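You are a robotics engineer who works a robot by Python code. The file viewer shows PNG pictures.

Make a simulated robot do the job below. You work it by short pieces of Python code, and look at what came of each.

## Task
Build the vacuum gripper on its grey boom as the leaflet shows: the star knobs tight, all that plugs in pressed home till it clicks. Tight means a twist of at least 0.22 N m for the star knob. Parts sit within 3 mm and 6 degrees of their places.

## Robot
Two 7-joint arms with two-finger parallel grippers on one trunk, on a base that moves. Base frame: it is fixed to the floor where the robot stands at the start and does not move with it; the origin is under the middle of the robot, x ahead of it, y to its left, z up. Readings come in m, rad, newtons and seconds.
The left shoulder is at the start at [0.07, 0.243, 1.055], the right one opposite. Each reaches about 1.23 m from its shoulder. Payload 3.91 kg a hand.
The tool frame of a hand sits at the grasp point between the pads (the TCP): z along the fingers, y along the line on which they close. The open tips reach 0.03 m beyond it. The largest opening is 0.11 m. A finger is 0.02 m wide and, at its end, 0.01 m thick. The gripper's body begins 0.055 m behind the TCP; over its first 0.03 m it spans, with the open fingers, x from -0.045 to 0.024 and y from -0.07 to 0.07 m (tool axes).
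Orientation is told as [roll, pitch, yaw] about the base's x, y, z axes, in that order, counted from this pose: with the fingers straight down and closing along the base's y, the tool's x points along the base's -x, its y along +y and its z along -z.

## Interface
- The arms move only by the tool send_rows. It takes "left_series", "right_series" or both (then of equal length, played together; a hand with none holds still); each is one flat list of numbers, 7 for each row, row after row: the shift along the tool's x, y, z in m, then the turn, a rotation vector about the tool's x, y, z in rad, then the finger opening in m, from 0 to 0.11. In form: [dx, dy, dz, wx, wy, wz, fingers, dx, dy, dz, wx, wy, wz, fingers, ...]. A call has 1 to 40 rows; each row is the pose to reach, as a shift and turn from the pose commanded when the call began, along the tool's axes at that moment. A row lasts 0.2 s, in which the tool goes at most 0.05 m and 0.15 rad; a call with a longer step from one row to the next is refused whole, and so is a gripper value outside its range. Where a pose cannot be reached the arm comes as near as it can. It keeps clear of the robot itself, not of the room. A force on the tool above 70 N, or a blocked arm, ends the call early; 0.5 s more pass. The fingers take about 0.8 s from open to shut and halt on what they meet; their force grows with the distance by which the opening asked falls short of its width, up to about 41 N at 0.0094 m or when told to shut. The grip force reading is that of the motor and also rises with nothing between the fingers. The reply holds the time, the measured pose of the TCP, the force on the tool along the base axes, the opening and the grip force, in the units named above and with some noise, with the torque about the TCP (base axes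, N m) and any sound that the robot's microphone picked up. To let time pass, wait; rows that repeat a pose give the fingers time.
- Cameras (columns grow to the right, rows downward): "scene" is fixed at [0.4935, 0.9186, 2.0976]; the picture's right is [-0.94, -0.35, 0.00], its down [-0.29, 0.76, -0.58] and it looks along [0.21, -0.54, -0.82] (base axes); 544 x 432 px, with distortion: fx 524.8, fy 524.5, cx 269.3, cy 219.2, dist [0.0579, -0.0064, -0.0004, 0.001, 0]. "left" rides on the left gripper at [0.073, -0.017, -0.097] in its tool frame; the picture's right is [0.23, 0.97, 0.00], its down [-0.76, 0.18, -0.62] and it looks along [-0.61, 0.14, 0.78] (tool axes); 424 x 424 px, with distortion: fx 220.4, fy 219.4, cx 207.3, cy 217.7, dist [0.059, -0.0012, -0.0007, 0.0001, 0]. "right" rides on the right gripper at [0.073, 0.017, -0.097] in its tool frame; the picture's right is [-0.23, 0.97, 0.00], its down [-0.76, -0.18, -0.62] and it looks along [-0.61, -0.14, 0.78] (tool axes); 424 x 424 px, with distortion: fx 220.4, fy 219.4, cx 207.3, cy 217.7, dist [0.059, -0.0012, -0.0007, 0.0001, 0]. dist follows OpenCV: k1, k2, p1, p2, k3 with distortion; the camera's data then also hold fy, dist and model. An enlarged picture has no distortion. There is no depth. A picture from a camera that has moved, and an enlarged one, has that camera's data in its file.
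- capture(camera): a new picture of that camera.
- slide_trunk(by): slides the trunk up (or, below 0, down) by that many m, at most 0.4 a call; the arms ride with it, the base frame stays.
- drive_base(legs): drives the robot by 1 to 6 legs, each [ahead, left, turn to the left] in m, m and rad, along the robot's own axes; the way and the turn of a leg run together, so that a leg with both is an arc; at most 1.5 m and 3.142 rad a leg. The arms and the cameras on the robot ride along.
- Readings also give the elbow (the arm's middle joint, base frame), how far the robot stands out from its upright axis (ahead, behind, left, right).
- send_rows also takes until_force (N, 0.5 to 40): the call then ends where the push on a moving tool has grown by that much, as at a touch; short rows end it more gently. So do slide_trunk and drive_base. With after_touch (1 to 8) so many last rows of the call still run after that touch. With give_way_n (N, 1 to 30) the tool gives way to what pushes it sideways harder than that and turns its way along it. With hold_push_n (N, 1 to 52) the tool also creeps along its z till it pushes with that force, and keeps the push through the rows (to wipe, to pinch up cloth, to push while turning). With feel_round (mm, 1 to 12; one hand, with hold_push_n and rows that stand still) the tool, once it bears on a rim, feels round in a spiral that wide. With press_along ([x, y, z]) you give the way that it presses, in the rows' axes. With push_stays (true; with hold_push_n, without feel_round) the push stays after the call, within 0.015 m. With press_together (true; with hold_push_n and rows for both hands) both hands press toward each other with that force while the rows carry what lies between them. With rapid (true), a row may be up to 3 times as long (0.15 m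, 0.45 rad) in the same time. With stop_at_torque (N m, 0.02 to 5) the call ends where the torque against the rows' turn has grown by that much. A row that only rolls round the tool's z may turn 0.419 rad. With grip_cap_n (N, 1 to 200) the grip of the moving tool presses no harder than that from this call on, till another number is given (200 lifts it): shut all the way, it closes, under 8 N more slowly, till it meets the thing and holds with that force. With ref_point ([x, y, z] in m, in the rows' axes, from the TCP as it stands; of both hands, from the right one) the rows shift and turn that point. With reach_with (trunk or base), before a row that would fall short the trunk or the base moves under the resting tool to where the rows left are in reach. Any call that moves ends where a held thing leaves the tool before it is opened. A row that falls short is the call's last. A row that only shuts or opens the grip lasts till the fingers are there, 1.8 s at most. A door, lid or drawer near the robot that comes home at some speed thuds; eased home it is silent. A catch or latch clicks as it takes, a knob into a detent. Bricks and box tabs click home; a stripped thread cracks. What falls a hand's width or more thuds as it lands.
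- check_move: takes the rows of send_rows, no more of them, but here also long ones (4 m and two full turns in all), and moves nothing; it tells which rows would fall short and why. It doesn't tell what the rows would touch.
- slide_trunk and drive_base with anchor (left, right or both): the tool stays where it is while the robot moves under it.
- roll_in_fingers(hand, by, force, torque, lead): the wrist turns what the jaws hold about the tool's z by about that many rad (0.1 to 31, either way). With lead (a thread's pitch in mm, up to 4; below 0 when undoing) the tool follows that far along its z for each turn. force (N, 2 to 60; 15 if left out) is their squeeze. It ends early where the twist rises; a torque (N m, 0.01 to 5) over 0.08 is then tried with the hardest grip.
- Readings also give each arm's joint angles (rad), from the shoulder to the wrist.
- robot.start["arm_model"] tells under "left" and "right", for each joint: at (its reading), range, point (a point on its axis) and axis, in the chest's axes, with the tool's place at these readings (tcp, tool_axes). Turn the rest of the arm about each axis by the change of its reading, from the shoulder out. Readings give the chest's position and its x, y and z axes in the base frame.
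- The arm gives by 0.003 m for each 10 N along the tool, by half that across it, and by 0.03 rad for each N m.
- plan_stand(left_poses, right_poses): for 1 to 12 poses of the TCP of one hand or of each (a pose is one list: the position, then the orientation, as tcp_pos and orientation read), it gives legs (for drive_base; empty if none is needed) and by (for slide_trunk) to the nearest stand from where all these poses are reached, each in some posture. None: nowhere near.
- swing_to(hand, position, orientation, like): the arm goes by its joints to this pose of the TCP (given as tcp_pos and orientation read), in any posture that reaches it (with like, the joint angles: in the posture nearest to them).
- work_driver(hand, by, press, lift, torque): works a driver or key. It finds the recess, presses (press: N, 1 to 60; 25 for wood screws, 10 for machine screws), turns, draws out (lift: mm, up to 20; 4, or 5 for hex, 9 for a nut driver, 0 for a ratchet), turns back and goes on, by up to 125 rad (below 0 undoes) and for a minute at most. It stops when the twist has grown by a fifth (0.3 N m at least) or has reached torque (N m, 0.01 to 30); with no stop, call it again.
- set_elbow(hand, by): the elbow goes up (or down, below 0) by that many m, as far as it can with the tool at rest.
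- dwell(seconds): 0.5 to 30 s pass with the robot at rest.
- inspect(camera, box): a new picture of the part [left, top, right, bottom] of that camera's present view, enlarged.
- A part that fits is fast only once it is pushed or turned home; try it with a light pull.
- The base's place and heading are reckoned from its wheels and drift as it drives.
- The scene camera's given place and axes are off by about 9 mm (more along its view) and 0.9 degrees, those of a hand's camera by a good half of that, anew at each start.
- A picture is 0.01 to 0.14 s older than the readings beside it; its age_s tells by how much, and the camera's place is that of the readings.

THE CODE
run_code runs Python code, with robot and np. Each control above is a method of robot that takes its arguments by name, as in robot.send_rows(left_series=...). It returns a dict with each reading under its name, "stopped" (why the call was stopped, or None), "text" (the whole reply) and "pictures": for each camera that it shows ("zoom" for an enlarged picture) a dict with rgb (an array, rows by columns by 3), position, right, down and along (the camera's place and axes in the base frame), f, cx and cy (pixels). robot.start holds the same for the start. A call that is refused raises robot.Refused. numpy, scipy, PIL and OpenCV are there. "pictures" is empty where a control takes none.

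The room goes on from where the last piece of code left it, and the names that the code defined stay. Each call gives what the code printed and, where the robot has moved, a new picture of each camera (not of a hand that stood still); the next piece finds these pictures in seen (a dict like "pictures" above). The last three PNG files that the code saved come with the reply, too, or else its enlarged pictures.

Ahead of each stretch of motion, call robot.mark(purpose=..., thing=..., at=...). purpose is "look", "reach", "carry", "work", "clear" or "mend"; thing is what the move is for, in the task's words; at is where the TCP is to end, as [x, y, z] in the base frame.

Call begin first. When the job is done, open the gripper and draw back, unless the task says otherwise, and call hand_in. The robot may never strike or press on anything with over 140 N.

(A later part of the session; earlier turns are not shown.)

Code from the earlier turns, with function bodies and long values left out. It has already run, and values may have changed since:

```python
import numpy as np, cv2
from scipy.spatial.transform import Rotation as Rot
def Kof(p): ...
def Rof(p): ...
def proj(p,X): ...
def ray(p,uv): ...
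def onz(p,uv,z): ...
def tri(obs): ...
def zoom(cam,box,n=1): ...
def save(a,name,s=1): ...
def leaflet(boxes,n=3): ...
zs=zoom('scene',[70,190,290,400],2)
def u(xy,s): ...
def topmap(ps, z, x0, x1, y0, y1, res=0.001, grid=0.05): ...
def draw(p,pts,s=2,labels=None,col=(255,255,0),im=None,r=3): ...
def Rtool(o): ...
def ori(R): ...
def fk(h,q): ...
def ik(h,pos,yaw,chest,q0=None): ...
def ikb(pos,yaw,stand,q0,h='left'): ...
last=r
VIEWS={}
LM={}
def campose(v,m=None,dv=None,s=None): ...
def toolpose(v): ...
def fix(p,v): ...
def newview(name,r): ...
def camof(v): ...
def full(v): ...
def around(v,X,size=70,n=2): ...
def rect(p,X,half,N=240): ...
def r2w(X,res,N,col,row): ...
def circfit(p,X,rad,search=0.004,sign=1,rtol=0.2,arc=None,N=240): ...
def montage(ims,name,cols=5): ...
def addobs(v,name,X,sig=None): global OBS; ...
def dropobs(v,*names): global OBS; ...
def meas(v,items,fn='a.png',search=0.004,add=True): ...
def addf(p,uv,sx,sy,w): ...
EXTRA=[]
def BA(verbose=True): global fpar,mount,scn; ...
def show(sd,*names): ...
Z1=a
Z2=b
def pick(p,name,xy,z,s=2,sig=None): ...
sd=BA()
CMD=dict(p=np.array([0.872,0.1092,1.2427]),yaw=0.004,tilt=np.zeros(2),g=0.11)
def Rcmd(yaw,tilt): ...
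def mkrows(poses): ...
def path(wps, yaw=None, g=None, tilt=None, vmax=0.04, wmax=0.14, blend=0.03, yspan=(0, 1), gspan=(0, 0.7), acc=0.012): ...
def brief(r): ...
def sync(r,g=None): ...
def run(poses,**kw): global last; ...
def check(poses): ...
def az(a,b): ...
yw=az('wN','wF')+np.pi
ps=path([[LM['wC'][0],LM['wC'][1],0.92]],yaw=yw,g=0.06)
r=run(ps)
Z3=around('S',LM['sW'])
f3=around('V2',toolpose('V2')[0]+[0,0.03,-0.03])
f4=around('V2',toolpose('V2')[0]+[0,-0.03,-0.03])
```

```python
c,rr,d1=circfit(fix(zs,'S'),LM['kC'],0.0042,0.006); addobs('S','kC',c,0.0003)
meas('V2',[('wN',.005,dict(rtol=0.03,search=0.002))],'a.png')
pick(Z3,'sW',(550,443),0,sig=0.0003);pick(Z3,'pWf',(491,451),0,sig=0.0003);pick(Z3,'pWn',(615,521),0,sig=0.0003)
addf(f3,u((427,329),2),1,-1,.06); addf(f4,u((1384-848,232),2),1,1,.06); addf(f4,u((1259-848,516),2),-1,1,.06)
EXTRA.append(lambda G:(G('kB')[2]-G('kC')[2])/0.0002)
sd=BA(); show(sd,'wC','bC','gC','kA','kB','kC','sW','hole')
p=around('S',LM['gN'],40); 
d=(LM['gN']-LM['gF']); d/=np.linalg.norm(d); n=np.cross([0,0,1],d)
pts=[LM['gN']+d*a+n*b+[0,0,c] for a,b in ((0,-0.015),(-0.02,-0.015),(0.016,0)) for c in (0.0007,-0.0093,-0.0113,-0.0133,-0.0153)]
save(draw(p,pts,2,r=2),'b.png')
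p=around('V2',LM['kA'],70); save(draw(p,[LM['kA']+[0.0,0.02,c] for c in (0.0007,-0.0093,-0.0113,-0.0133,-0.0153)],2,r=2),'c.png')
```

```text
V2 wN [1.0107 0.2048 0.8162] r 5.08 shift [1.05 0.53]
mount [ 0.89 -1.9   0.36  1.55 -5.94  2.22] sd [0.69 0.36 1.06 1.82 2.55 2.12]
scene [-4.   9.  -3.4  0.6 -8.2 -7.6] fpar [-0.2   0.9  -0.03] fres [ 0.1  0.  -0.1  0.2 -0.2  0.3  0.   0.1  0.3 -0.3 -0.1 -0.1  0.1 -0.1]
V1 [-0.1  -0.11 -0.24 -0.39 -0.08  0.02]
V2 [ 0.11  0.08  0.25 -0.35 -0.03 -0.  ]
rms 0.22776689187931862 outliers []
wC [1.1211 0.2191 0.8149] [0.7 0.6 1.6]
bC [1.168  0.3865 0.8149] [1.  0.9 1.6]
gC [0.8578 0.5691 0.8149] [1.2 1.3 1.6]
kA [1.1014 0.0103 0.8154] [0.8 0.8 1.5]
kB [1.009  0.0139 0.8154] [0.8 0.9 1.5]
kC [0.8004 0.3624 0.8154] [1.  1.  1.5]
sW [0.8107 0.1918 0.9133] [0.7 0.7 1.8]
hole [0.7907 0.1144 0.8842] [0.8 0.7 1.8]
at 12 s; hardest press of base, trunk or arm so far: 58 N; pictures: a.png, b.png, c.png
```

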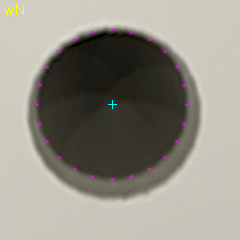

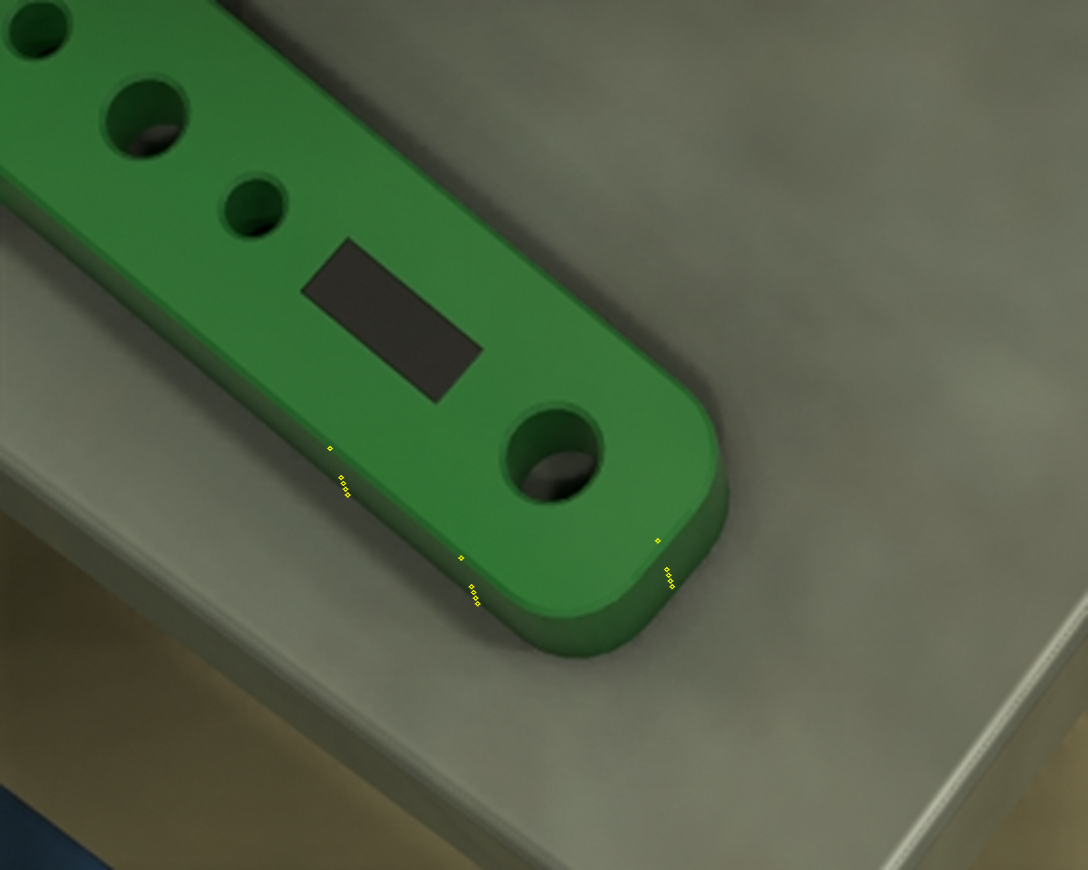

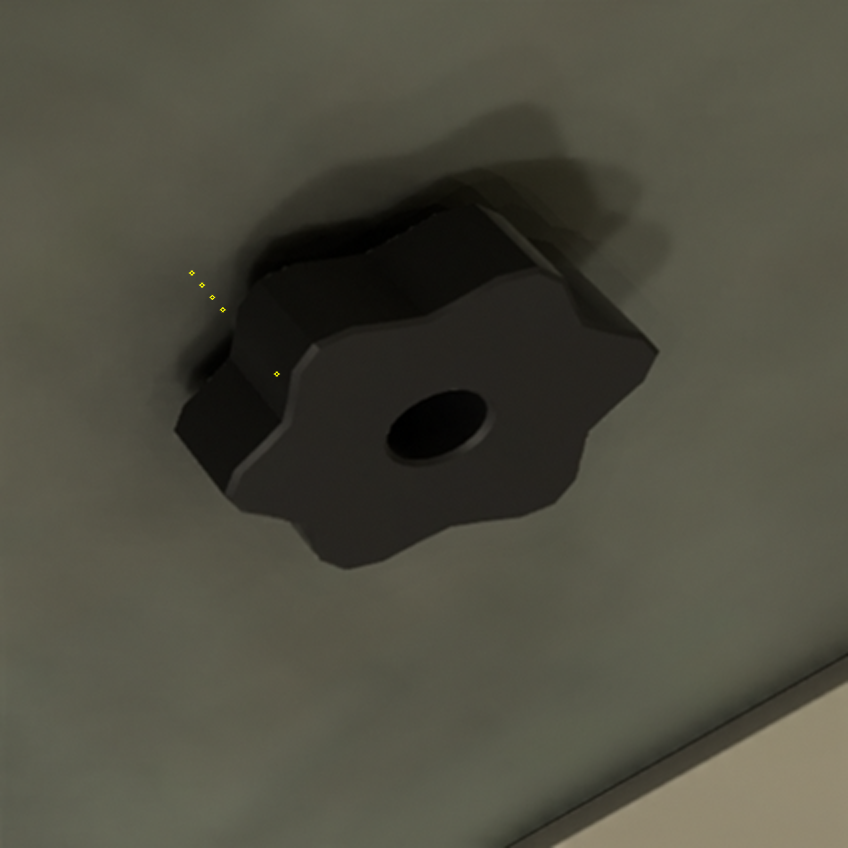

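```python
def tyaw(v):
    y=ori(toolpose(v)[1])[2]; return y+2*np.pi*np.round((CMD['yaw']-y)/(2*np.pi))
def aim(v,X): return CMD['p']+np.array(X)-toolpose(v)[0]
def aimyaw(v,y): return CMD['yaw']+y-tyaw(v)
def hold(g=None,n=1,at=None): 
    a=at or (CMD['p'].copy(),CMD['yaw'],CMD['tilt'].copy(),CMD['g'])
    return [(a[0],a[1],a[2],a[3] if g is None else g)]*n
tg=aim('V2',[LM['wC'][0],LM['wC'][1],0.8355])
ps=path([tg],yaw=aimyaw('V2',az('wN','wF')+np.pi),g=0.05,gspan=(0,0.5))
r=run(ps)
V3=newview('V3',r)
meas('V3',[('wC',.0044,dict(rtol=0.05))],'a.png')
```

```text
time_s: 13.2 | left_tcp_pos: [1.1205, 0.2192, 0.836] | left_orientation: [-0.001, -0.003, -3.013] | left_force: [0.4, 0.3, -0.1] | left_wrist_torque: [-0.02, 0.01, 0.02] | left_grip_width: 0.0503 | left_finger_force: 0.0 | left_joint angles: [1.44, 0.614, -1.621, 1.227, -1.634, 1.41, 0.747] | left joints allow a turn about the tool's z of: [3.665, -2.269]
   cmd [1.1227 0.2181 0.8352] 3.2733 [0. 0.] meas-cmd mm [-2.2  1.1  0.8] chest z 1.1748
V3 wC [1.1207 0.2193 0.8149] r 4.56 shift [-0.49  0.26]
at 13 s; hardest press of base, trunk or arm so far: 58 N; pictures: scene, left, a.png
```

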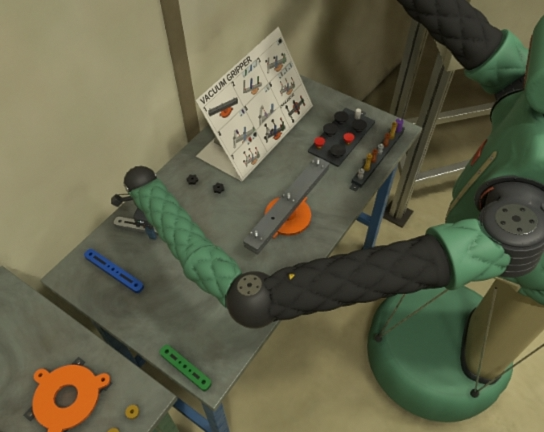

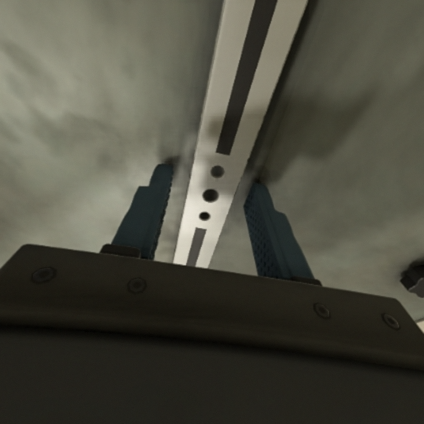

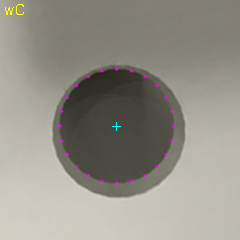

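```python
sd=BA(); show(sd,'wC','sW'); print(toolpose('V3')[0])
r=run(hold(0.0))
V4=newview('V4',r)
def inhand(v,items,fn='a.png',search=0.003):
    # items: name, radius, guess in tool frame ; returns tool-frame centre at the guessed height
    t,R=toolpose(v); o=meas(v,[(n,rad,dict(X=t+R@np.array(x),**(k[0] if k else {}))) for n,rad,x,*k in items],fn,search,add=False)
    res={n:R.T@(c-t) for n,c in o.items()}
    for n in res: print('  tool',n,np.round(res[n]*1e3,2))
    return res
t,R=toolpose('V3'); c3=R.T@(LM['wC']-t); print('before',c3)
H=inhand('V4',[('C',.0044,c3,dict(rtol=.06)),('P1',.0034,c3+[.017,0,0],dict(rtol=.1)),('P2',.0034,c3-[.017,0,0],dict(rtol=.1))])
```

```text
mount [ 0.92 -1.95  0.37  1.37 -6.15  1.98] sd [0.68 0.35 1.06 1.78 2.42 2.07]
scene [-4.1  8.6 -3.4  0.7 -8.2 -7.4] fpar [-0.19  0.9  -0.03] fres [ 0.1  0.  -0.1  0.2 -0.2  0.3 -0.   0.1  0.3 -0.3 -0.1 -0.1  0.1 -0.1]
V1 [-0.12 -0.08 -0.25 -0.35 -0.02  0.04]
V2 [-0.04  0.22  0.33 -0.3   0.05  0.01]
V3 [ 0.17 -0.17 -0.06 -0.01 -0.01 -0.  ]
rms 0.22522203225190635 outliers []
wC [1.121  0.2192 0.8152] [0.6 0.5 1.3]
sW [0.8107 0.1918 0.9135] [0.7 0.7 1.6]
[1.1211 0.219  0.8358]
time_s: 13.9 | left_tcp_pos: [1.1205, 0.219, 0.8364] | left_orientation: [-0.001, -0.005, -3.013] | left_force: [-0.3, 0.5, 0.2] | left_mean force: [-0.06, 0.42, 0.77] | left_wrist_torque: [0.05, -0.18, 0.08] | left_grip_width: 0.0295 | left_finger_force: 40.8 | left_joint angles: [1.442, 0.613, -1.621, 1.227, -1.632, 1.412, 0.745] | left joints allow a turn about the tool's z of: [3.665, -2.269]
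   cmd [1.1227 0.2181 0.8352] 3.2733 [0. 0.] meas-cmd mm [-2.2  0.9  1.2] chest z 1.1749
before [ 0.     -0.0002  0.0206]
V4 C [1.1213 0.2191 0.8156] r 4.54 shift [ 0.46 -0.01]
V4 P1 [1.1377 0.2209 0.8156] r 3.92 shift [ 0.02 -0.41]
V4 P2 [1.1045 0.217  0.8157] r 3.33 shift [ 0.53 -0.01]
  tool C [ 0.49 -0.15 20.61]
  tool P1 [17.    0.18 20.61]
  tool P2 [-16.44  -0.14  20.61]
at 14 s; hardest press of base, trunk or arm so far: 58 N; pictures: scene, left, a.png
```

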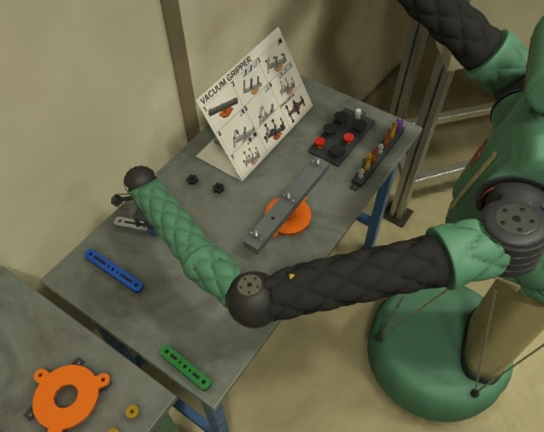

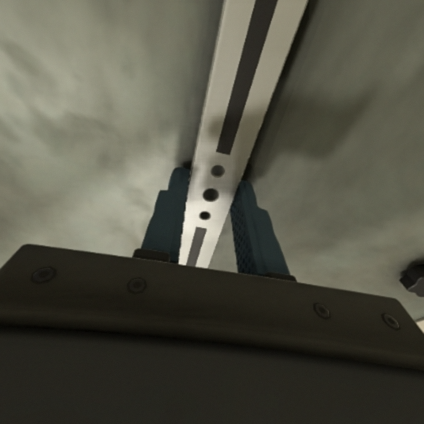

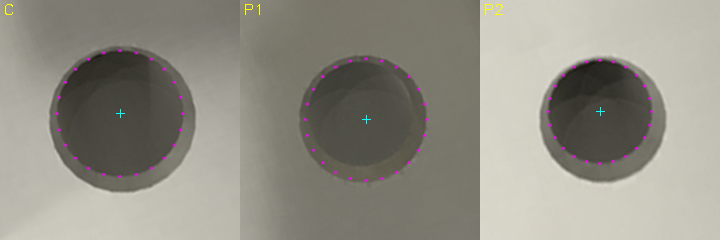

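```python
def byaw(): return az('sG','sW')+np.pi/2
print(byaw())
robot.mark(purpose='carry',thing='white bar onto the boom',at=[0.811,0.192,0.919])
off=CMD['p']-toolpose('V4')[0]; print(off)
h=np.r_[LM['sW'][:2],0.957]+off
ps=path([CMD['p']+[0,0,0.13],h],yaw=aimyaw('V4',byaw()),blend=0.1,yspan=(0.15,0.95)); print(len(ps))
r=run(ps)
V5=newview('V5',r)
```

```text
2.8875169532000036
[ 0.0018 -0.0008 -0.0011]
14
time_s: 17.0 | left_tcp_pos: [0.8115, 0.193, 0.9561] | left_orientation: [0.001, 0.003, 2.89] | left_force: [-0.4, 0.0, -2.5] | left_wrist_torque: [0.0, 0.01, 0.0] | left_grip_width: 0.0295 | left_finger_force: 41.0 | left_joint angles: [1.567, 0.997, -1.611, 2.128, -1.606, 1.531, 0.88] | left joints allow a turn about the tool's z of: [3.84, -2.094]
   cmd [0.8124 0.191  0.9559] 2.891 [0. 0.] meas-cmd mm [-0.9  2.   0.2] chest z 1.1746
at 17 s; hardest press of base, trunk or arm so far: 58 N; pictures: scene, left
```

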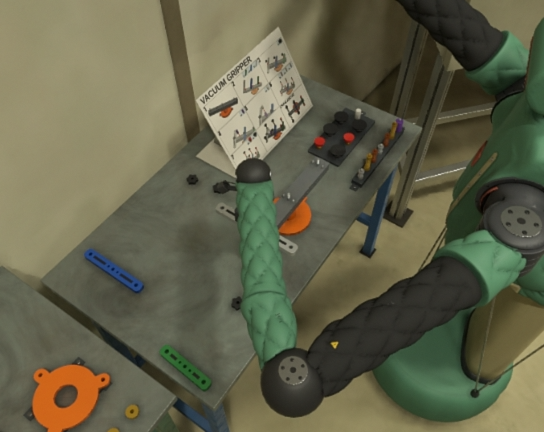

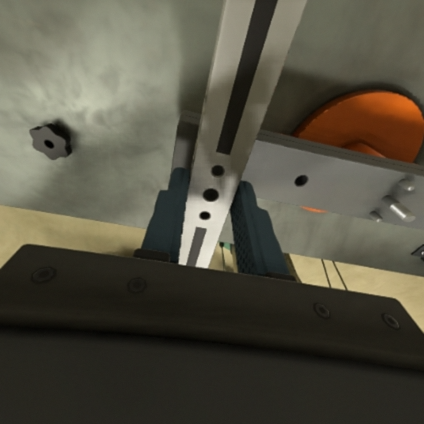

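```python
meas('V5',[('hole',.005,dict(rtol=.06)),('kC',.0042,dict(rtol=.06))],'a.png')
Z=around('V5',LM['sB']); save(draw(Z,[LM[k] for k in ('sB','pBn','pBf')],2,r=2),'b.png')
H=inhand('V5',[('C',.0045,H['C'],dict(rtol=.04)),('P1',.0033,H['C']+[.017,0,0],dict(rtol=.04)),('P2',.0033,H['P2'],dict(rtol=.04))],'c.png')
```

```text
V5 hole [0.7919 0.1154 0.8844] r 5.18 shift [1.19 0.95]
V5 kC [0.8022 0.3621 0.8156] r 4.30 shift [ 1.84 -0.32]
V5 C [0.8122 0.1925 0.9349] r 4.52 shift [-0.01 -0.01]
V5 P1 [0.8286 0.1883 0.935 ] r 3.35 shift [-0.07  0.  ]
V5 P2 [0.7958 0.1967 0.9349] r 3.30 shift [-0.   -0.01]
  tool C [ 0.48 -0.14 20.61]
  tool P1 [17.43 -0.14 20.61]
  tool P2 [-16.44  -0.14  20.61]
at 17 s; hardest press of base, trunk or arm so far: 58 N; pictures: a.png, b.png, c.png
```

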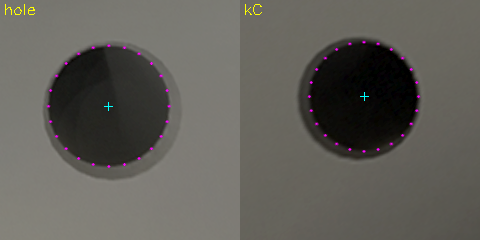

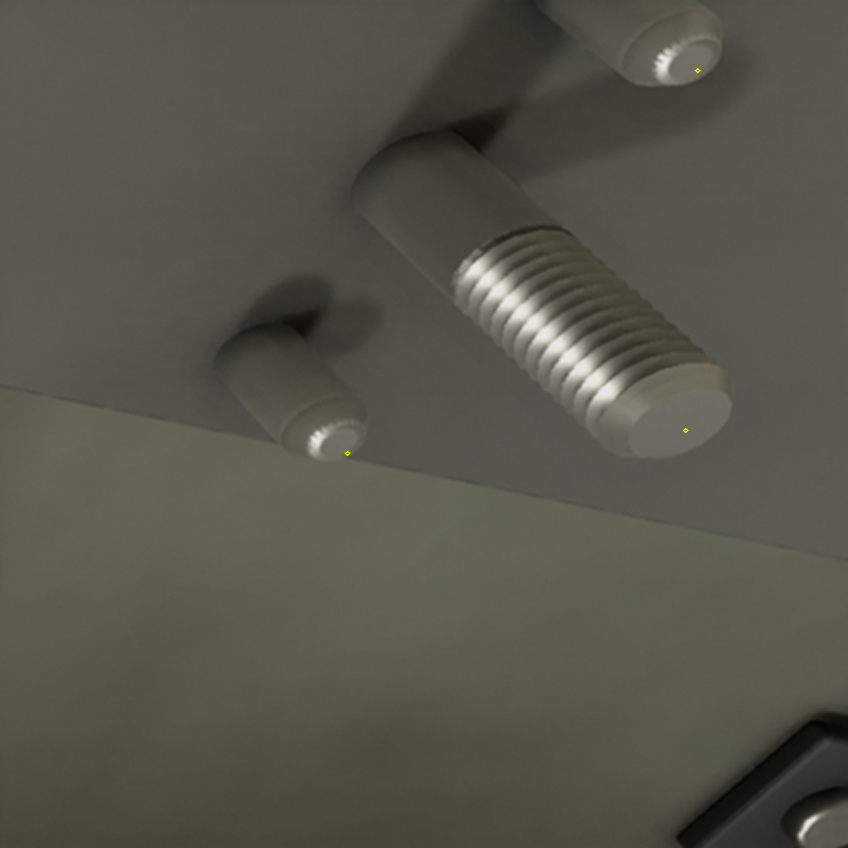

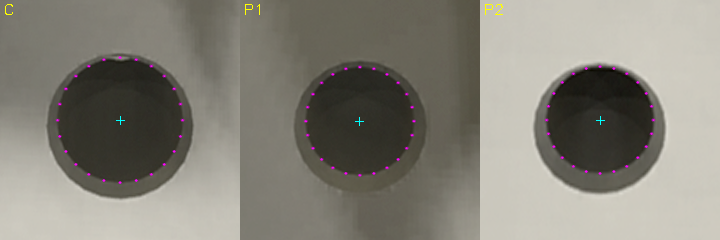

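```python
pick(Z,'sB',(680,424),0);pick(Z,'pBn',(338,441),0);pick(Z,'pBf',(688,61),0)
sd=BA(); show(sd,'sW','sB','sG','hole','wC')
t,R=toolpose('V3'); c3=R.T@(LM['wC']-t); print('before',c3)
H=inhand('V5',[('C',.0045,c3,dict(rtol=.04))],'c.png')
t,R=toolpose('V5'); C=t+R@H['C']; print('tool',t,tyaw('V5'),ori(R),'C',C,'err',(C-LM['sW'])*1e3,byaw())
L=np.linalg.norm(LM['wF']-LM['wN'])/2
o=meas('S',[('e1',.0051,dict(X=t+R@(H['C']+[L,0,0]),rtol=.05)),('e2',.0051,dict(X=t+R@(H['C']-[L,0,0]),rtol=.05))],'a.png',add=False)
print((o['e1']+o['e2'])/2-LM['sW'],np.arctan2(*(o['e2']-o['e1'])[1::-1]),np.linalg.norm(o['e2']-o['e1']),2*L)
```

```text
mount [ 0.99 -1.78  0.61  1.98 -7.38  2.4 ] sd [0.6  0.31 0.96 1.34 2.01 1.82]
scene [-3.3  6.9 -4.   2.  -8.8 -8.3] fpar [-0.2   0.84 -0.04] fres [-0.1  0.  -0.2  0.2 -0.2  0.3 -0.   0.1  0.2 -0.3 -0.3 -0.2 -0.  -0.1]
V1 [-0.11  0.26 -0.59  0.06  0.19 -0.59]
V2 [ 0.25  0.21  0.27 -0.27 -0.08  0.13]
V3 [ 0.26 -0.18 -0.11 -0.01 -0.02 -0.  ]
V5 [-0.4  -0.31  0.41  0.36  0.29  0.5 ]
rms 0.2698944345823005 outliers []
sW [0.8111 0.1921 0.9139] [0.5 0.5 1.2]
sB [0.7709 0.0379 0.9139] [0.6 0.7 1.2]
sG [ 0.7306 -0.1161  0.9138] [0.9 1.1 1.2]
hole [0.7911 0.1149 0.8843] [0.6 0.5 1.2]
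wC [1.1213 0.2192 0.8154] [0.6 0.5 1.2]
before [ 0.0002 -0.0002  0.0204]
V5 C [0.812  0.1922 0.9356] r 4.50 shift [ 0.4  -0.19]
  tool C [ 0.66 -0.14 20.36]
tool [0.8113 0.1922 0.956 ] 2.8902410083570063 [0.0008 0.0028 2.8902] C [0.812  0.1922 0.9356] err [ 0.8524  0.0787 21.7336] 2.885883367686228
S e1 [0.9213 0.1639 0.9359] r 5.17 shift [ 0.09 -0.24]
S e2 [0.7025 0.2201 0.9353] r 5.20 shift [-0.27 -0.06]
[ 0.0008 -0.0001  0.0217] 2.8898494930016776 0.22584080595732967 0.2254512267049143
at 17 s; hardest press of base, trunk or arm so far: 58 N; pictures: c.png, a.png
```

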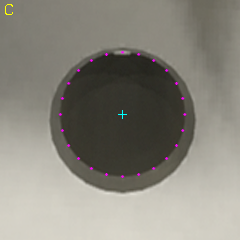

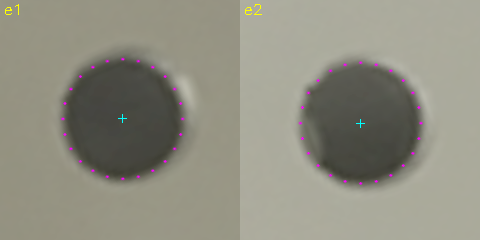

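```python
def descend(dxy,z_end,dyaw=0,dtilt=(0,0),first=0.004,step=0.005):
    p0=CMD['p'].copy(); y=CMD['yaw']+dyaw; tl=CMD['tilt']+np.array(dtilt); out=[]
    zs_=[p0[2]-first]; n=max(1,int(np.ceil((zs_[0]-z_end)/step))); zs_=np.linspace(zs_[0],z_end,n+1)
    return [(np.array([p0[0]+dxy[0],p0[1]+dxy[1],z]),y,tl,CMD['g']) for z in zs_]
e=LM['sW']-C
r=run(descend(e[:2],0.9160,dyaw=-0.004,dtilt=(-0.001,-0.005)),until_force=8)
V6=newview('V6',r)
```

```text
time_s: 19.6 | left_tcp_pos: [0.81, 0.1919, 0.9206] | left_orientation: [-0.001, 0.001, 2.883] | left_force: [0.0, 0.0, -1.0] | left_wrist_torque: [0.02, 0.03, 0.01] | left_grip_width: 0.0295 | left_finger_force: 41.0 | left_joint angles: [1.531, 0.993, -1.644, 2.122, -1.655, 1.487, 0.873] | left joints allow a turn about the tool's z of: [3.84, -2.094] | stopped in row 9 (left hand): the force on the tool changed by as much as was asked; the commanded pose now lies on the row's line, as far along as the tool got
   cmd [0.81   0.1919 0.9206] 2.883 [ 0.0007 -0.0012] meas-cmd mm [0. 0. 0.] chest z 1.1753
at 20 s; hardest press of base, trunk or arm so far: 58 N; pictures: scene, left
```

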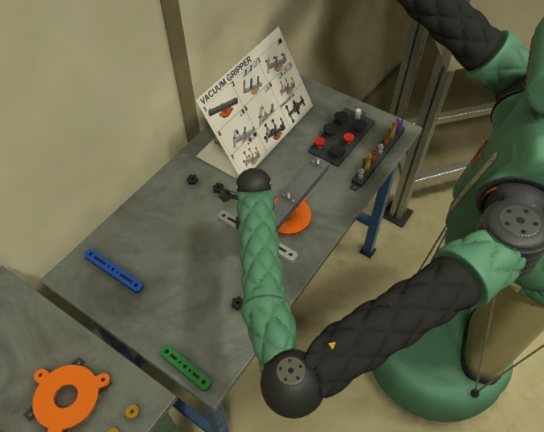

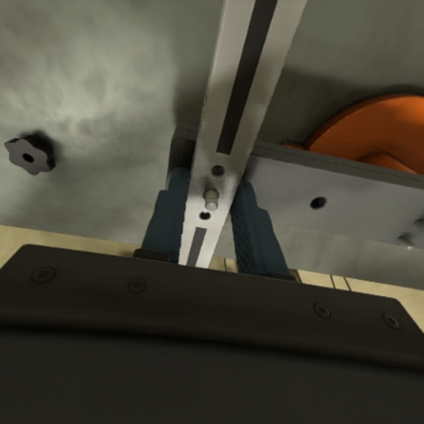

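```python
Z=around('V6',LM['sW']+[0,0,-0.01],80); save(draw(Z,[LM[k] for k in ('sW','pWn','pWf')],2,r=2),'b.png')
meas('V6',[('hole',.005,dict(rtol=.06)),('kC',.0042,dict(rtol=.06))],'a.png')
print(toolpose('V6')[0])
Z4=around('V6',LM['sW']+[0.025,-0.015,-0.025],70); save(Z4,'c.png',2)
```

```text
V6 hole [0.7914 0.1151 0.8843] r 5.17 shift [0.29 0.18]
V6 kC [0.8014 0.3622 0.8154] r 4.30 shift [ 0.17 -0.24]
[0.8104 0.1922 0.9204]
at 20 s; hardest press of base, trunk or arm so far: 58 N; pictures: b.png, a.png, c.png
```

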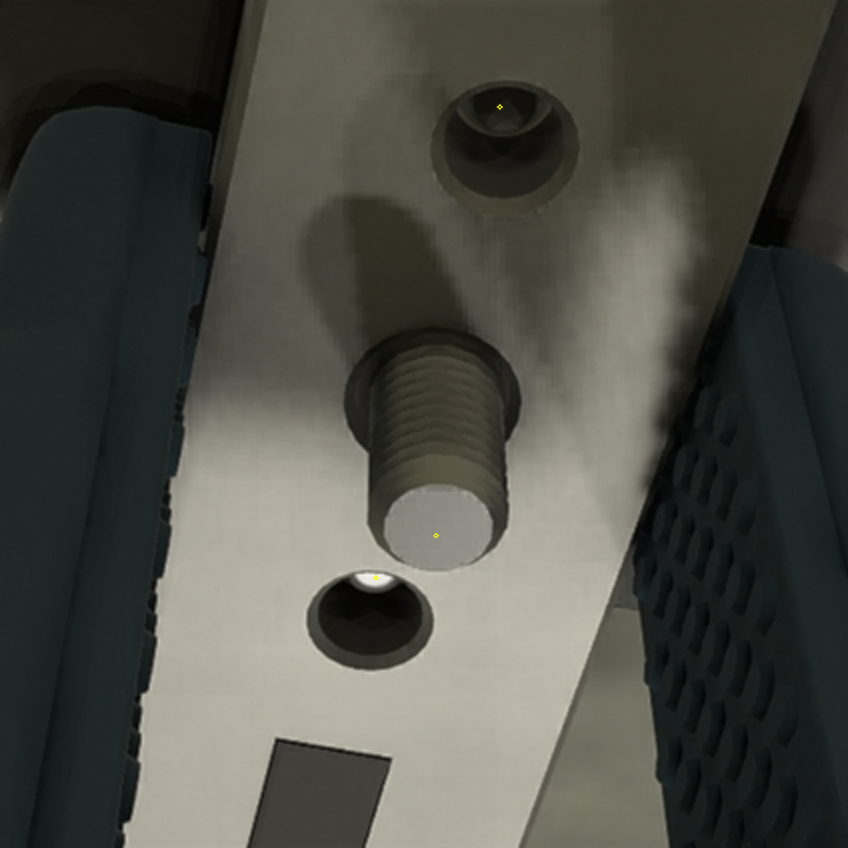

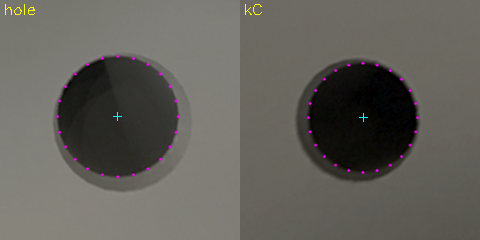

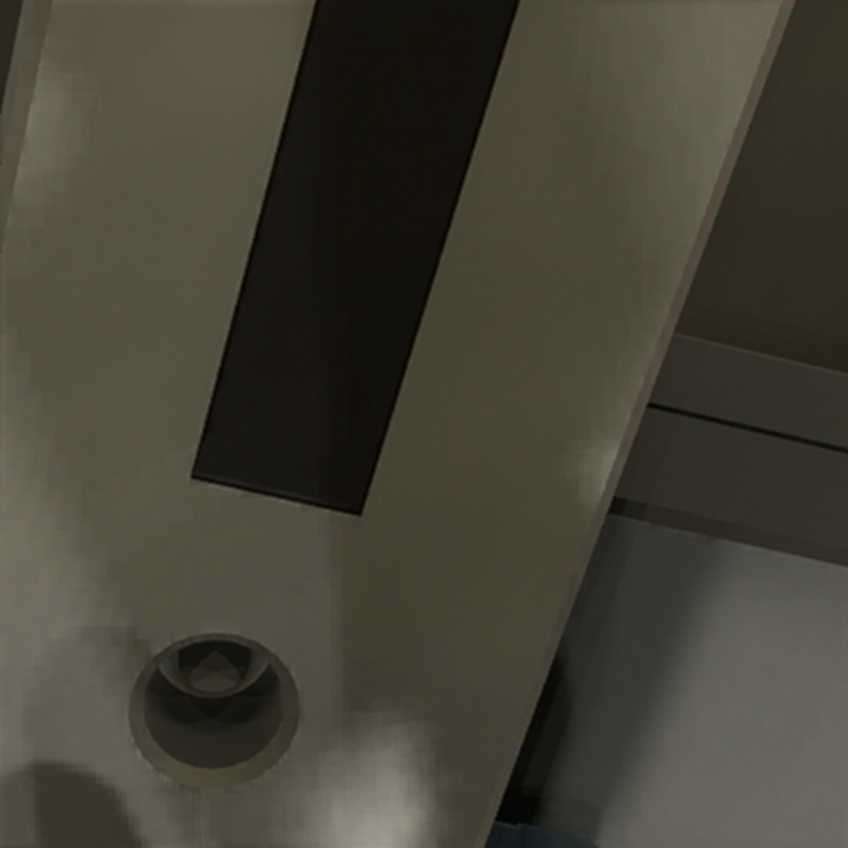

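```python
pick(Z,'sW',(438,528),0)
robot.mark(purpose='work',thing='press the white bar home',at=[0.811,0.192,0.919])
p0=CMD['p'].copy()
r=run([(p0-[0,0,d],CMD['yaw'],CMD['tilt'],0.0) for d in (0.0025,0.005,0.005)])
V7=newview('V7',r); print(toolpose('V7')[0])
Z=around('V7',LM['sW']+[0,0,-0.01],80); save(draw(Z,[LM[k] for k in ('sW','pWn','pWf')],2,r=2),'b.png')
```

```text
time_s: 20.2 | left_tcp_pos: [0.8101, 0.1918, 0.9205] | left_orientation: [0.001, -0.002, 2.884] | left_force: [-1.4, 2.0, 8.5] | left_wrist_torque: [0.05, 0.13, 0.01] | left_grip_width: 0.0295 | left_finger_force: 41.3 | left_joint angles: [1.529, 0.991, -1.644, 2.119, -1.653, 1.489, 0.869] | left joints allow a turn about the tool's z of: [3.84, -2.094]
   cmd [0.81   0.1919 0.9156] 2.883 [ 0.0007 -0.0012] meas-cmd mm [ 0.1 -0.1  4.9] chest z 1.1751
[0.8101 0.1918 0.9203]
at 20 s; hardest press of base, trunk or arm so far: 58 N; pictures: scene, b.png
```

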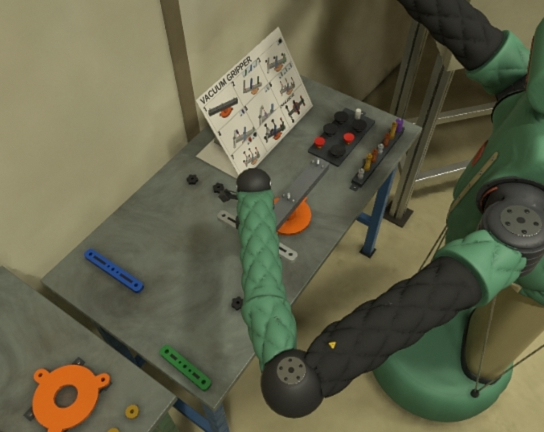

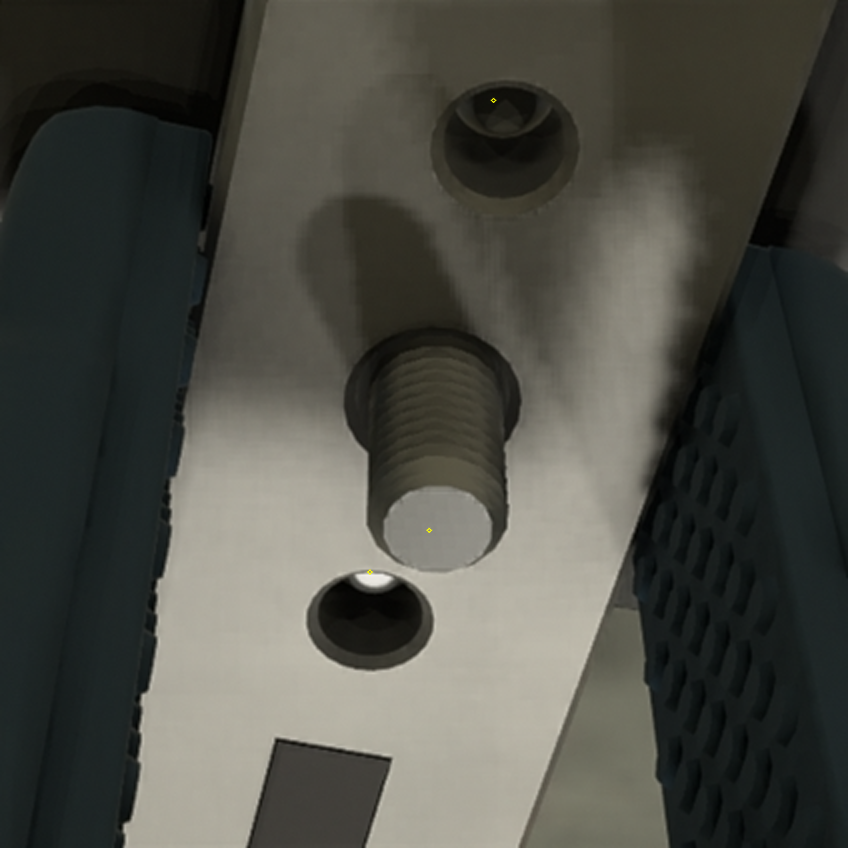

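```python
sd=BA(False)
def release(g,dz=0.0):
    p=CMD['p']+[0,0,dz]
    return [(p,CMD['yaw'],CMD['tilt'],CMD['g'])]*(1 if dz else 0)+[(p,CMD['yaw'],CMD['tilt'],g)]
def chain(*fns):
    # builds several pieces one after another without moving
    keep={k:(v.copy() if hasattr(v,'copy') else v) for k,v in CMD.items()}; out=[]
    for f in fns:
        ps=f(); out+=ps; p,y,tl,g=ps[-1]; CMD.update(p=np.array(p,float),yaw=y,tilt=np.array(tl,float),g=g)
    CMD.update(keep); return out
robot.mark(purpose='clear',thing='white bar',at=[0.811,0.192,0.92])
r=run(release(0.052,0.0047))
robot.mark(purpose='reach',thing='blue bar',at=[1.168,0.386,0.835])
G=np.r_[LM['bC'][:2],0.835]+[0.001,0,-0.0005]
ps=chain(lambda:path([CMD['p']+[0,0,0.07],np.r_[G[:2],0.96],G],yaw=az('bN','bF')+np.pi+0.002,tilt=(0.001,0.002),blend=0.06,yspan=(0.15,0.8)))
print(len(ps)); r=run(ps)
V8=newview('V8',r)
meas('V8',[('bC',.0045,dict(rtol=.04))],'a.png')
```

```text
time_s: 21.1 | left_tcp_pos: [0.809, 0.1922, 0.9206] | left_orientation: [-0.004, 0.005, 2.882] | left_force: [0.6, 0.6, -0.8] | left_wrist_torque: [0.02, 0.01, -0.04] | left_grip_width: 0.0516 | left_finger_force: 0.0 | left_joint angles: [1.529, 0.991, -1.644, 2.122, -1.66, 1.489, 0.874] | left joints allow a turn about the tool's z of: [3.84, -2.094]
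   cmd [0.81   0.1919 0.9203] 2.883 [ 0.0007 -0.0012] meas-cmd mm [-1.   0.3  0.3] chest z 1.174
18
time_s: 25.1 | left_tcp_pos: [1.1695, 0.3857, 0.8355] | left_orientation: [0.003, -0.001, 2.893] | left_force: [0.6, 0.7, -0.1] | left_wrist_torque: [0.0, 0.01, 0.04] | left_grip_width: 0.0516 | left_finger_force: 0.1 | left_joint angles: [1.435, 0.654, -1.599, 0.944, -1.595, 1.41, 0.04] | left joints allow a turn about the tool's z of: [2.967, -2.967]
   cmd [1.1693 0.3863 0.8345] 2.8874 [0.001 0.002] meas-cmd mm [ 0.2 -0.6  1. ] chest z 1.1762
V8 bC [1.1686 0.3848 0.8152] r 4.51 shift [ 0.25 -1.45]
at 25 s; hardest press of base, trunk or arm so far: 58 N; pictures: scene, left, a.png
```

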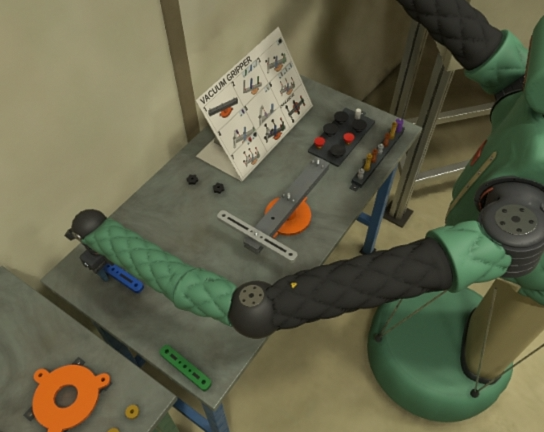

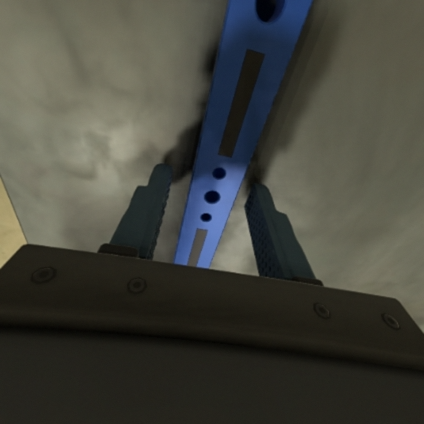

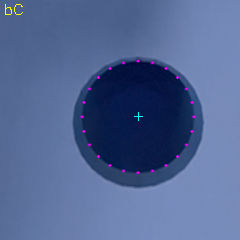

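```python
sd=BA(False)
t,R=toolpose('V8'); c3=R.T@(LM['bC']-t); print('before',c3,ori(R))
r=run(hold(0.0))
robot.mark(purpose='carry',thing='blue bar onto the boom',at=[0.771,0.038,0.92])
h=np.r_[LM['sB'][:2],0.957]+[0.0005,-0.001,-0.0005]
ps=path([CMD['p']+[0,0,0.14],np.r_[h[:2]+[0.04,0.04],0.975],h],yaw=byaw()+0.001,tilt=(0.001,-0.002),blend=0.09); print(len(ps))
r=run(ps)
V9=newview('V9',r)
H=inhand('V9',[('C',.0045,[c3[0],0,c3[2]],dict(rtol=.04)),('P1',.0033,[c3[0]+.017,0,c3[2]],dict(rtol=.04)),('P2',.0033,[c3[0]-.017,0,c3[2]],dict(rtol=.04))],'c.png')
meas('V9',[('hole',.00517,dict(rtol=.04))],'a.png')
Z=around('V9',LM['sG']); save(draw(Z,[LM[k] for k in ('sG','pGn','pGf')],2,r=2),'b.png')
```

```text
before [-0.0008  0.0011  0.0207] [ 0.0019 -0.0021  2.8921]
time_s: 26.3 | left_tcp_pos: [1.1692, 0.3853, 0.8358] | left_orientation: [-0.002, -0.001, 2.891] | left_force: [0.2, 0.5, 2.3] | left_mean force: [-0.14, -0.03, 0.27] | left_wrist_torque: [0.04, 0.3, -0.03] | left_grip_width: 0.0295 | left_finger_force: 40.7 | left_joint angles: [1.435, 0.653, -1.6, 0.946, -1.597, 1.41, 0.042] | left joints allow a turn about the tool's z of: [2.967, -2.967]
   cmd [1.1693 0.3863 0.8345] 2.8874 [0.001 0.002] meas-cmd mm [-0.1 -1.   1.3] chest z 1.1762
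20
time_s: 31.3 | left_tcp_pos: [0.7726, 0.037, 0.9568] | left_orientation: [-0.003, 0.004, 2.89] | left_force: [-0.2, 0.0, -2.1] | left_wrist_torque: [-0.01, -0.02, 0.0] | left_grip_width: 0.0295 | left_finger_force: 40.9 | left_joint angles: [1.555, 0.73, -1.606, 2.166, -1.62, 1.539, 1.185] | left joints allow a turn about the tool's z of: [4.014, -1.745]
   cmd [0.7713 0.0371 0.9565] 2.8856 [ 0.001 -0.002] meas-cmd mm [ 1.3 -0.1  0.3] chest z 1.1768
V9 C [0.7728 0.0368 0.9354] r 4.65 shift [ 1.02 -0.07]
V9 P1 [0.7892 0.0325 0.9355] r 3.50 shift [ 0.91 -0.14]
V9 P2 [0.7563 0.0411 0.9354] r 3.29 shift [ 0.99 -0.03]
  tool C [ 0.18 -0.19 20.72]
  tool P1 [17.09 -0.09 20.71]
  tool P2 [-16.86  -0.22  20.72]
V9 hole [0.7906 0.1148 0.8839] r 5.19 shift [-0.48 -0.16]
at 31 s; hardest press of base, trunk or arm so far: 58 N; pictures: scene, left, c.png, a.png, b.png
```

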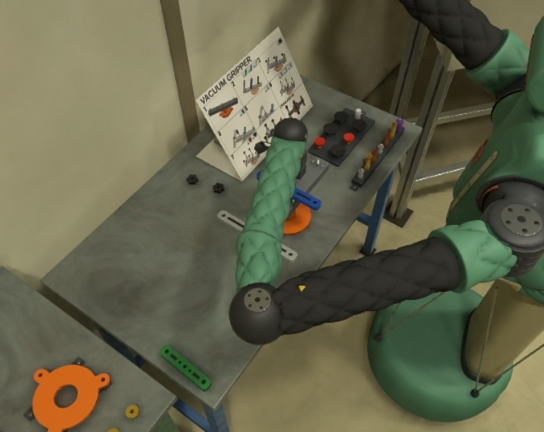

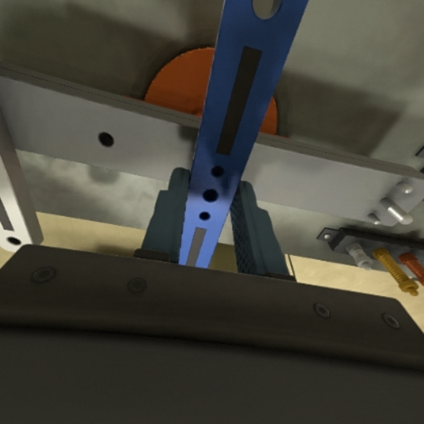

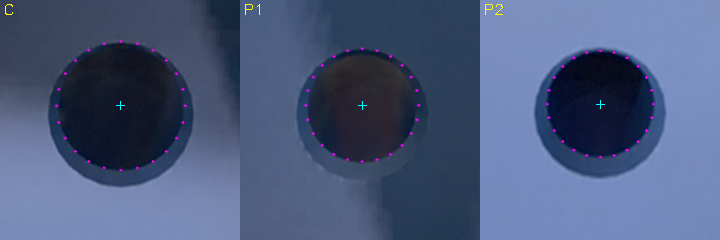

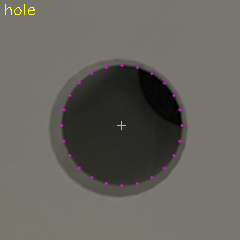

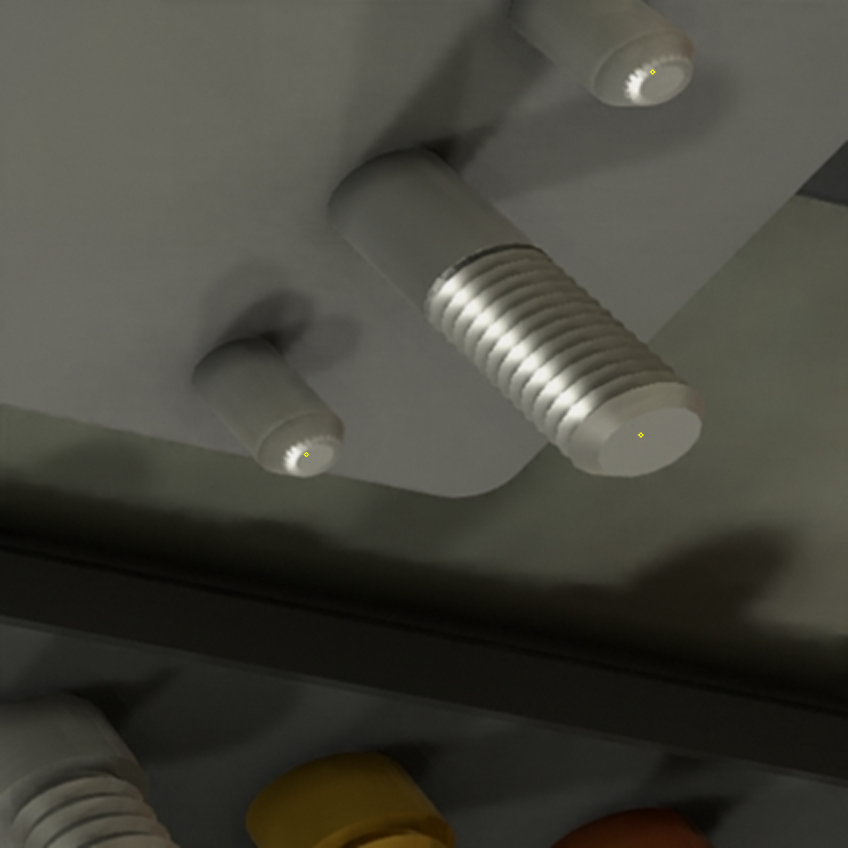

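```python
pick(Z,'sG',(650,441),0);pick(Z,'pGn',(315,458),0);pick(Z,'pGf',(662,79),0)
Zst9=fix(zoom('left',[340,225,424,309],2),'V9')
sd=BA(); show(sd,'sW','sB','sG','hole')
t,R=toolpose('V8'); c3=R.T@(LM['bC']-t)
H=inhand('V9',[('C',.00452,[0.0002,0,c3[2]],dict(rtol=0))],'c.png')
t,R=toolpose('V9'); C=t+R@H['C']; print('tool',t,ori(R),'err',(C-LM['sB'])*1e3,byaw())
e=LM['sB']-C
robot.mark(purpose='carry',thing='blue bar onto the boom',at=[0.771,0.038,0.92])
r=run(descend(e[:2],0.9165,dyaw=byaw()-tyaw('V9'),dtilt=(0.002,-0.004)),until_force=8)
V10=newview('V10',r); print(toolpose('V10')[0])
Z=around('V10',LM['sB']+[0,0,-0.01],80); save(draw(Z,[LM[k] for k in ('sB','pBn','pBf')],2,r=2),'b.png')
```

```text
mount [ 0.81 -1.69  0.74  2.09 -6.77  3.18] sd [0.5  0.25 0.9  1.1  1.72 1.44]
scene [-2.5  7.4 -5.2  1.5 -9.  -9.5] fpar [-0.22  0.77 -0.05] fres [-0.1  0.1 -0.2  0.3 -0.1  0.2  0.1  0.   0.3 -0.2 -0.3 -0.3 -0.  -0.2]
V5 [-0.39 -0.36  0.32  0.43  0.3   0.61]
V6 [-0.04 -0.01  0.24 -0.2  -0.04  0.14]
V8 [-0.06  0.75  0.04  0.05  0.01 -0.  ]
V9 [ 0.19  0.2  -0.26  0.11 -0.02 -0.2 ]
rms 0.2740008612497199 outliers []
sW [0.8111 0.192  0.9135] [0.4 0.3 1. ]
sB [0.7707 0.0379 0.9136] [0.5 0.5 1. ]
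sG [ 0.7302 -0.1161  0.9135] [0.7 0.8 1. ]
hole [0.791  0.1149 0.884 ] [0.4 0.3 1. ]
V9 C [0.773  0.037  0.9351] r 4.58 shift [0.01 0.2 ]
  tool C [ 0.16 -0.19 20.72]
tool [0.7727 0.0368 0.9559] [-0.0033  0.0038  2.8908] err [ 2.2959 -0.8769 21.5712] 2.8848252028774564
time_s: 33.8 | left_tcp_pos: [0.7695, 0.0373, 0.9219] | left_orientation: [-0.007, 0.007, 2.884] | left_force: [1.3, -1.0, -1.0] | left_wrist_torque: [-0.03, 0.0, 0.01] | left_grip_width: 0.0295 | left_finger_force: 40.9 | left_joint angles: [1.529, 0.728, -1.646, 2.168, -1.674, 1.506, 1.183] | left joints allow a turn about the tool's z of: [4.189, -1.745] | stopped in row 9 (left hand): the force on the tool changed by as much as was asked; the commanded pose now lies on the row's line, as far along as the tool got
   cmd [0.7695 0.0373 0.9219] 2.884 [ 0.005  -0.0086] meas-cmd mm [0. 0. 0.] chest z 1.1738
[0.7695 0.0372 0.9215]
at 34 s; hardest press of base, trunk or arm so far: 58 N; pictures: scene, left, c.png, b.png
```

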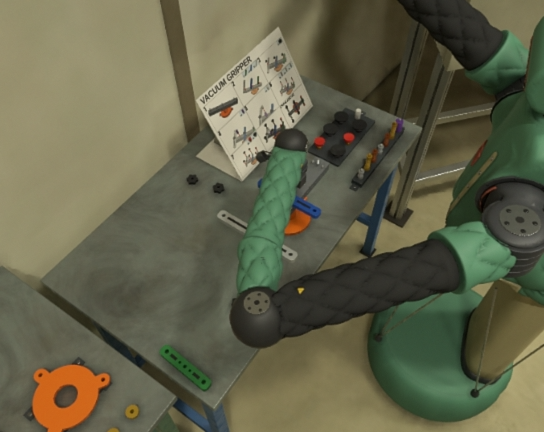

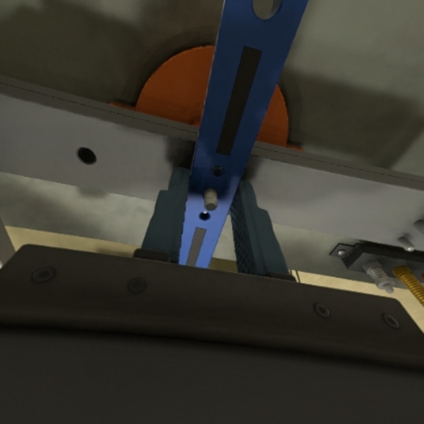

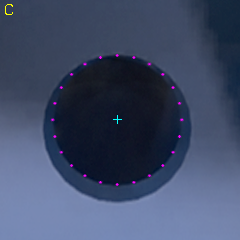

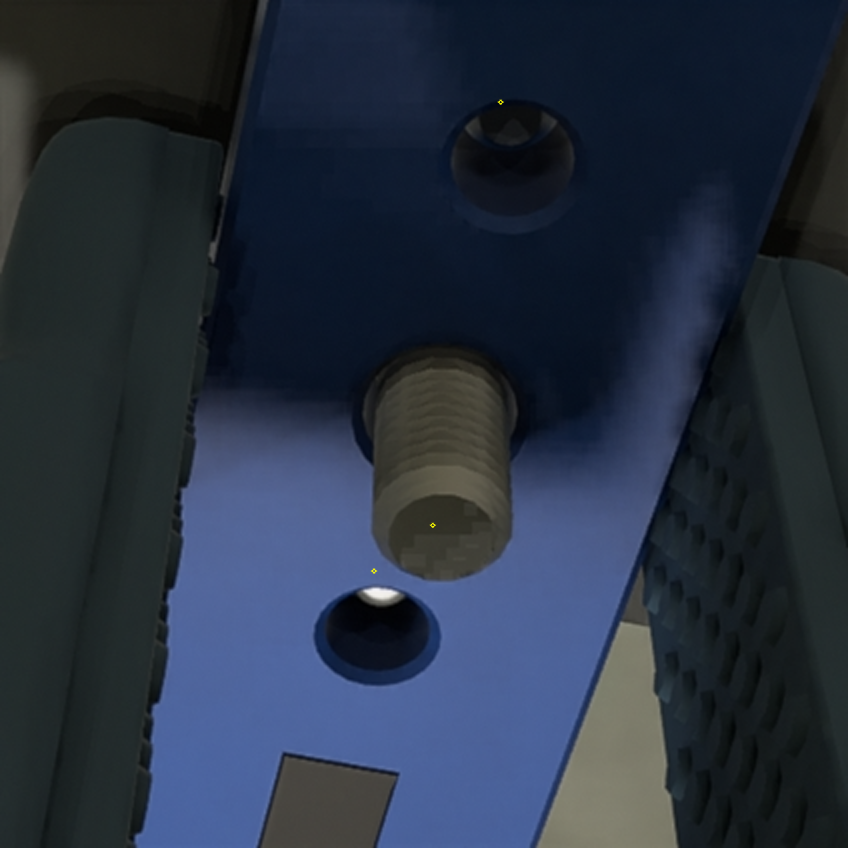

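```python
def ttilt(v):
    R=toolpose(v)[1]; y=ori(R)[2]; return Rot.from_matrix(R@Rtool([0,0,y]).T).as_rotvec()[:2]
print(ttilt('V8'),ttilt('V9'),ttilt('V10'))
p0=CMD['p'].copy()
r=run([(p0+[0.0005,0.0003,-0.0015],CMD['yaw'],np.array([0.0,0.0]),0.0),(p0+[0.0005,0.0003,-0.0015],CMD['yaw'],np.array([0.0,0.0]),0.052)])
V11=newview('V11',r); print(toolpose('V11')[0],ttilt('V11'))
Z=around('V11',LM['sB']+[0,0,-0.01],80); save(draw(Z,[LM[k] for k in ('sB','pBn','pBf')],2,r=2),'b.png')
robot.mark(purpose='reach',thing='green bar',at=[0.858,0.569,0.835])
G=np.r_[LM['gC'][:2],0.835]+[0.0,0,-0.0005]
ps=path([CMD['p']+[0,0,0.075],np.r_[G[:2],0.98],G],yaw=az('gN','gF')+np.pi,tilt=(0.0,0.0),blend=0.06,yspan=(0.15,0.8))
print(len(ps)); r=run(ps)
V12=newview('V12',r)
meas('V12',[('gC',.0045,dict(rtol=.04)),('gF',.0052,dict(rtol=.04))],'a.png')
```

```text
[-0.0013  0.0025] [ 0.0022 -0.0045] [ 0.0049 -0.0084]
time_s: 34.6 | left_tcp_pos: [0.769, 0.0387, 0.9199] | left_orientation: [-0.003, -0.001, 2.883] | left_force: [-0.7, 0.5, 1.0] | left_wrist_torque: [-0.01, 0.01, 0.01] | left_grip_width: 0.0528 | left_finger_force: 0.0 | left_joint angles: [1.525, 0.731, -1.644, 2.162, -1.667, 1.504, 1.176] | left joints allow a turn about the tool's z of: [4.014, -1.745]
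   cmd [0.77   0.0376 0.9204] 2.884 [0. 0.] meas-cmd mm [-1.   1.1 -0.5] chest z 1.1738
[0.7697 0.0385 0.9196] [ 0.0033 -0.    ]
22
time_s: 39.9 | left_tcp_pos: [0.8593, 0.5689, 0.8331] | left_orientation: [0.003, -0.002, 2.83] | left_force: [-0.3, 0.9, 0.4] | left_wrist_torque: [0.04, 0.0, -0.01] | left_grip_width: 0.0528 | left_finger_force: 0.1 | left_joint angles: [1.431, 1.337, -1.676, 1.705, -1.639, 1.33, 0.063] | left joints allow a turn about the tool's z of: [2.967, -2.967]
   cmd [0.8589 0.5686 0.8345] 2.8269 [0. 0.] meas-cmd mm [ 0.4  0.3 -1.4] chest z 1.1756
V12 gC [0.8584 0.5693 0.8151] r 4.52 shift [-0.57  0.74]
V12 gF [0.9181 0.5499 0.8151] r 5.22 shift [-0.49  0.81]
at 40 s; hardest press of base, trunk or arm so far: 58 N; pictures: scene, left, b.png, a.png
```

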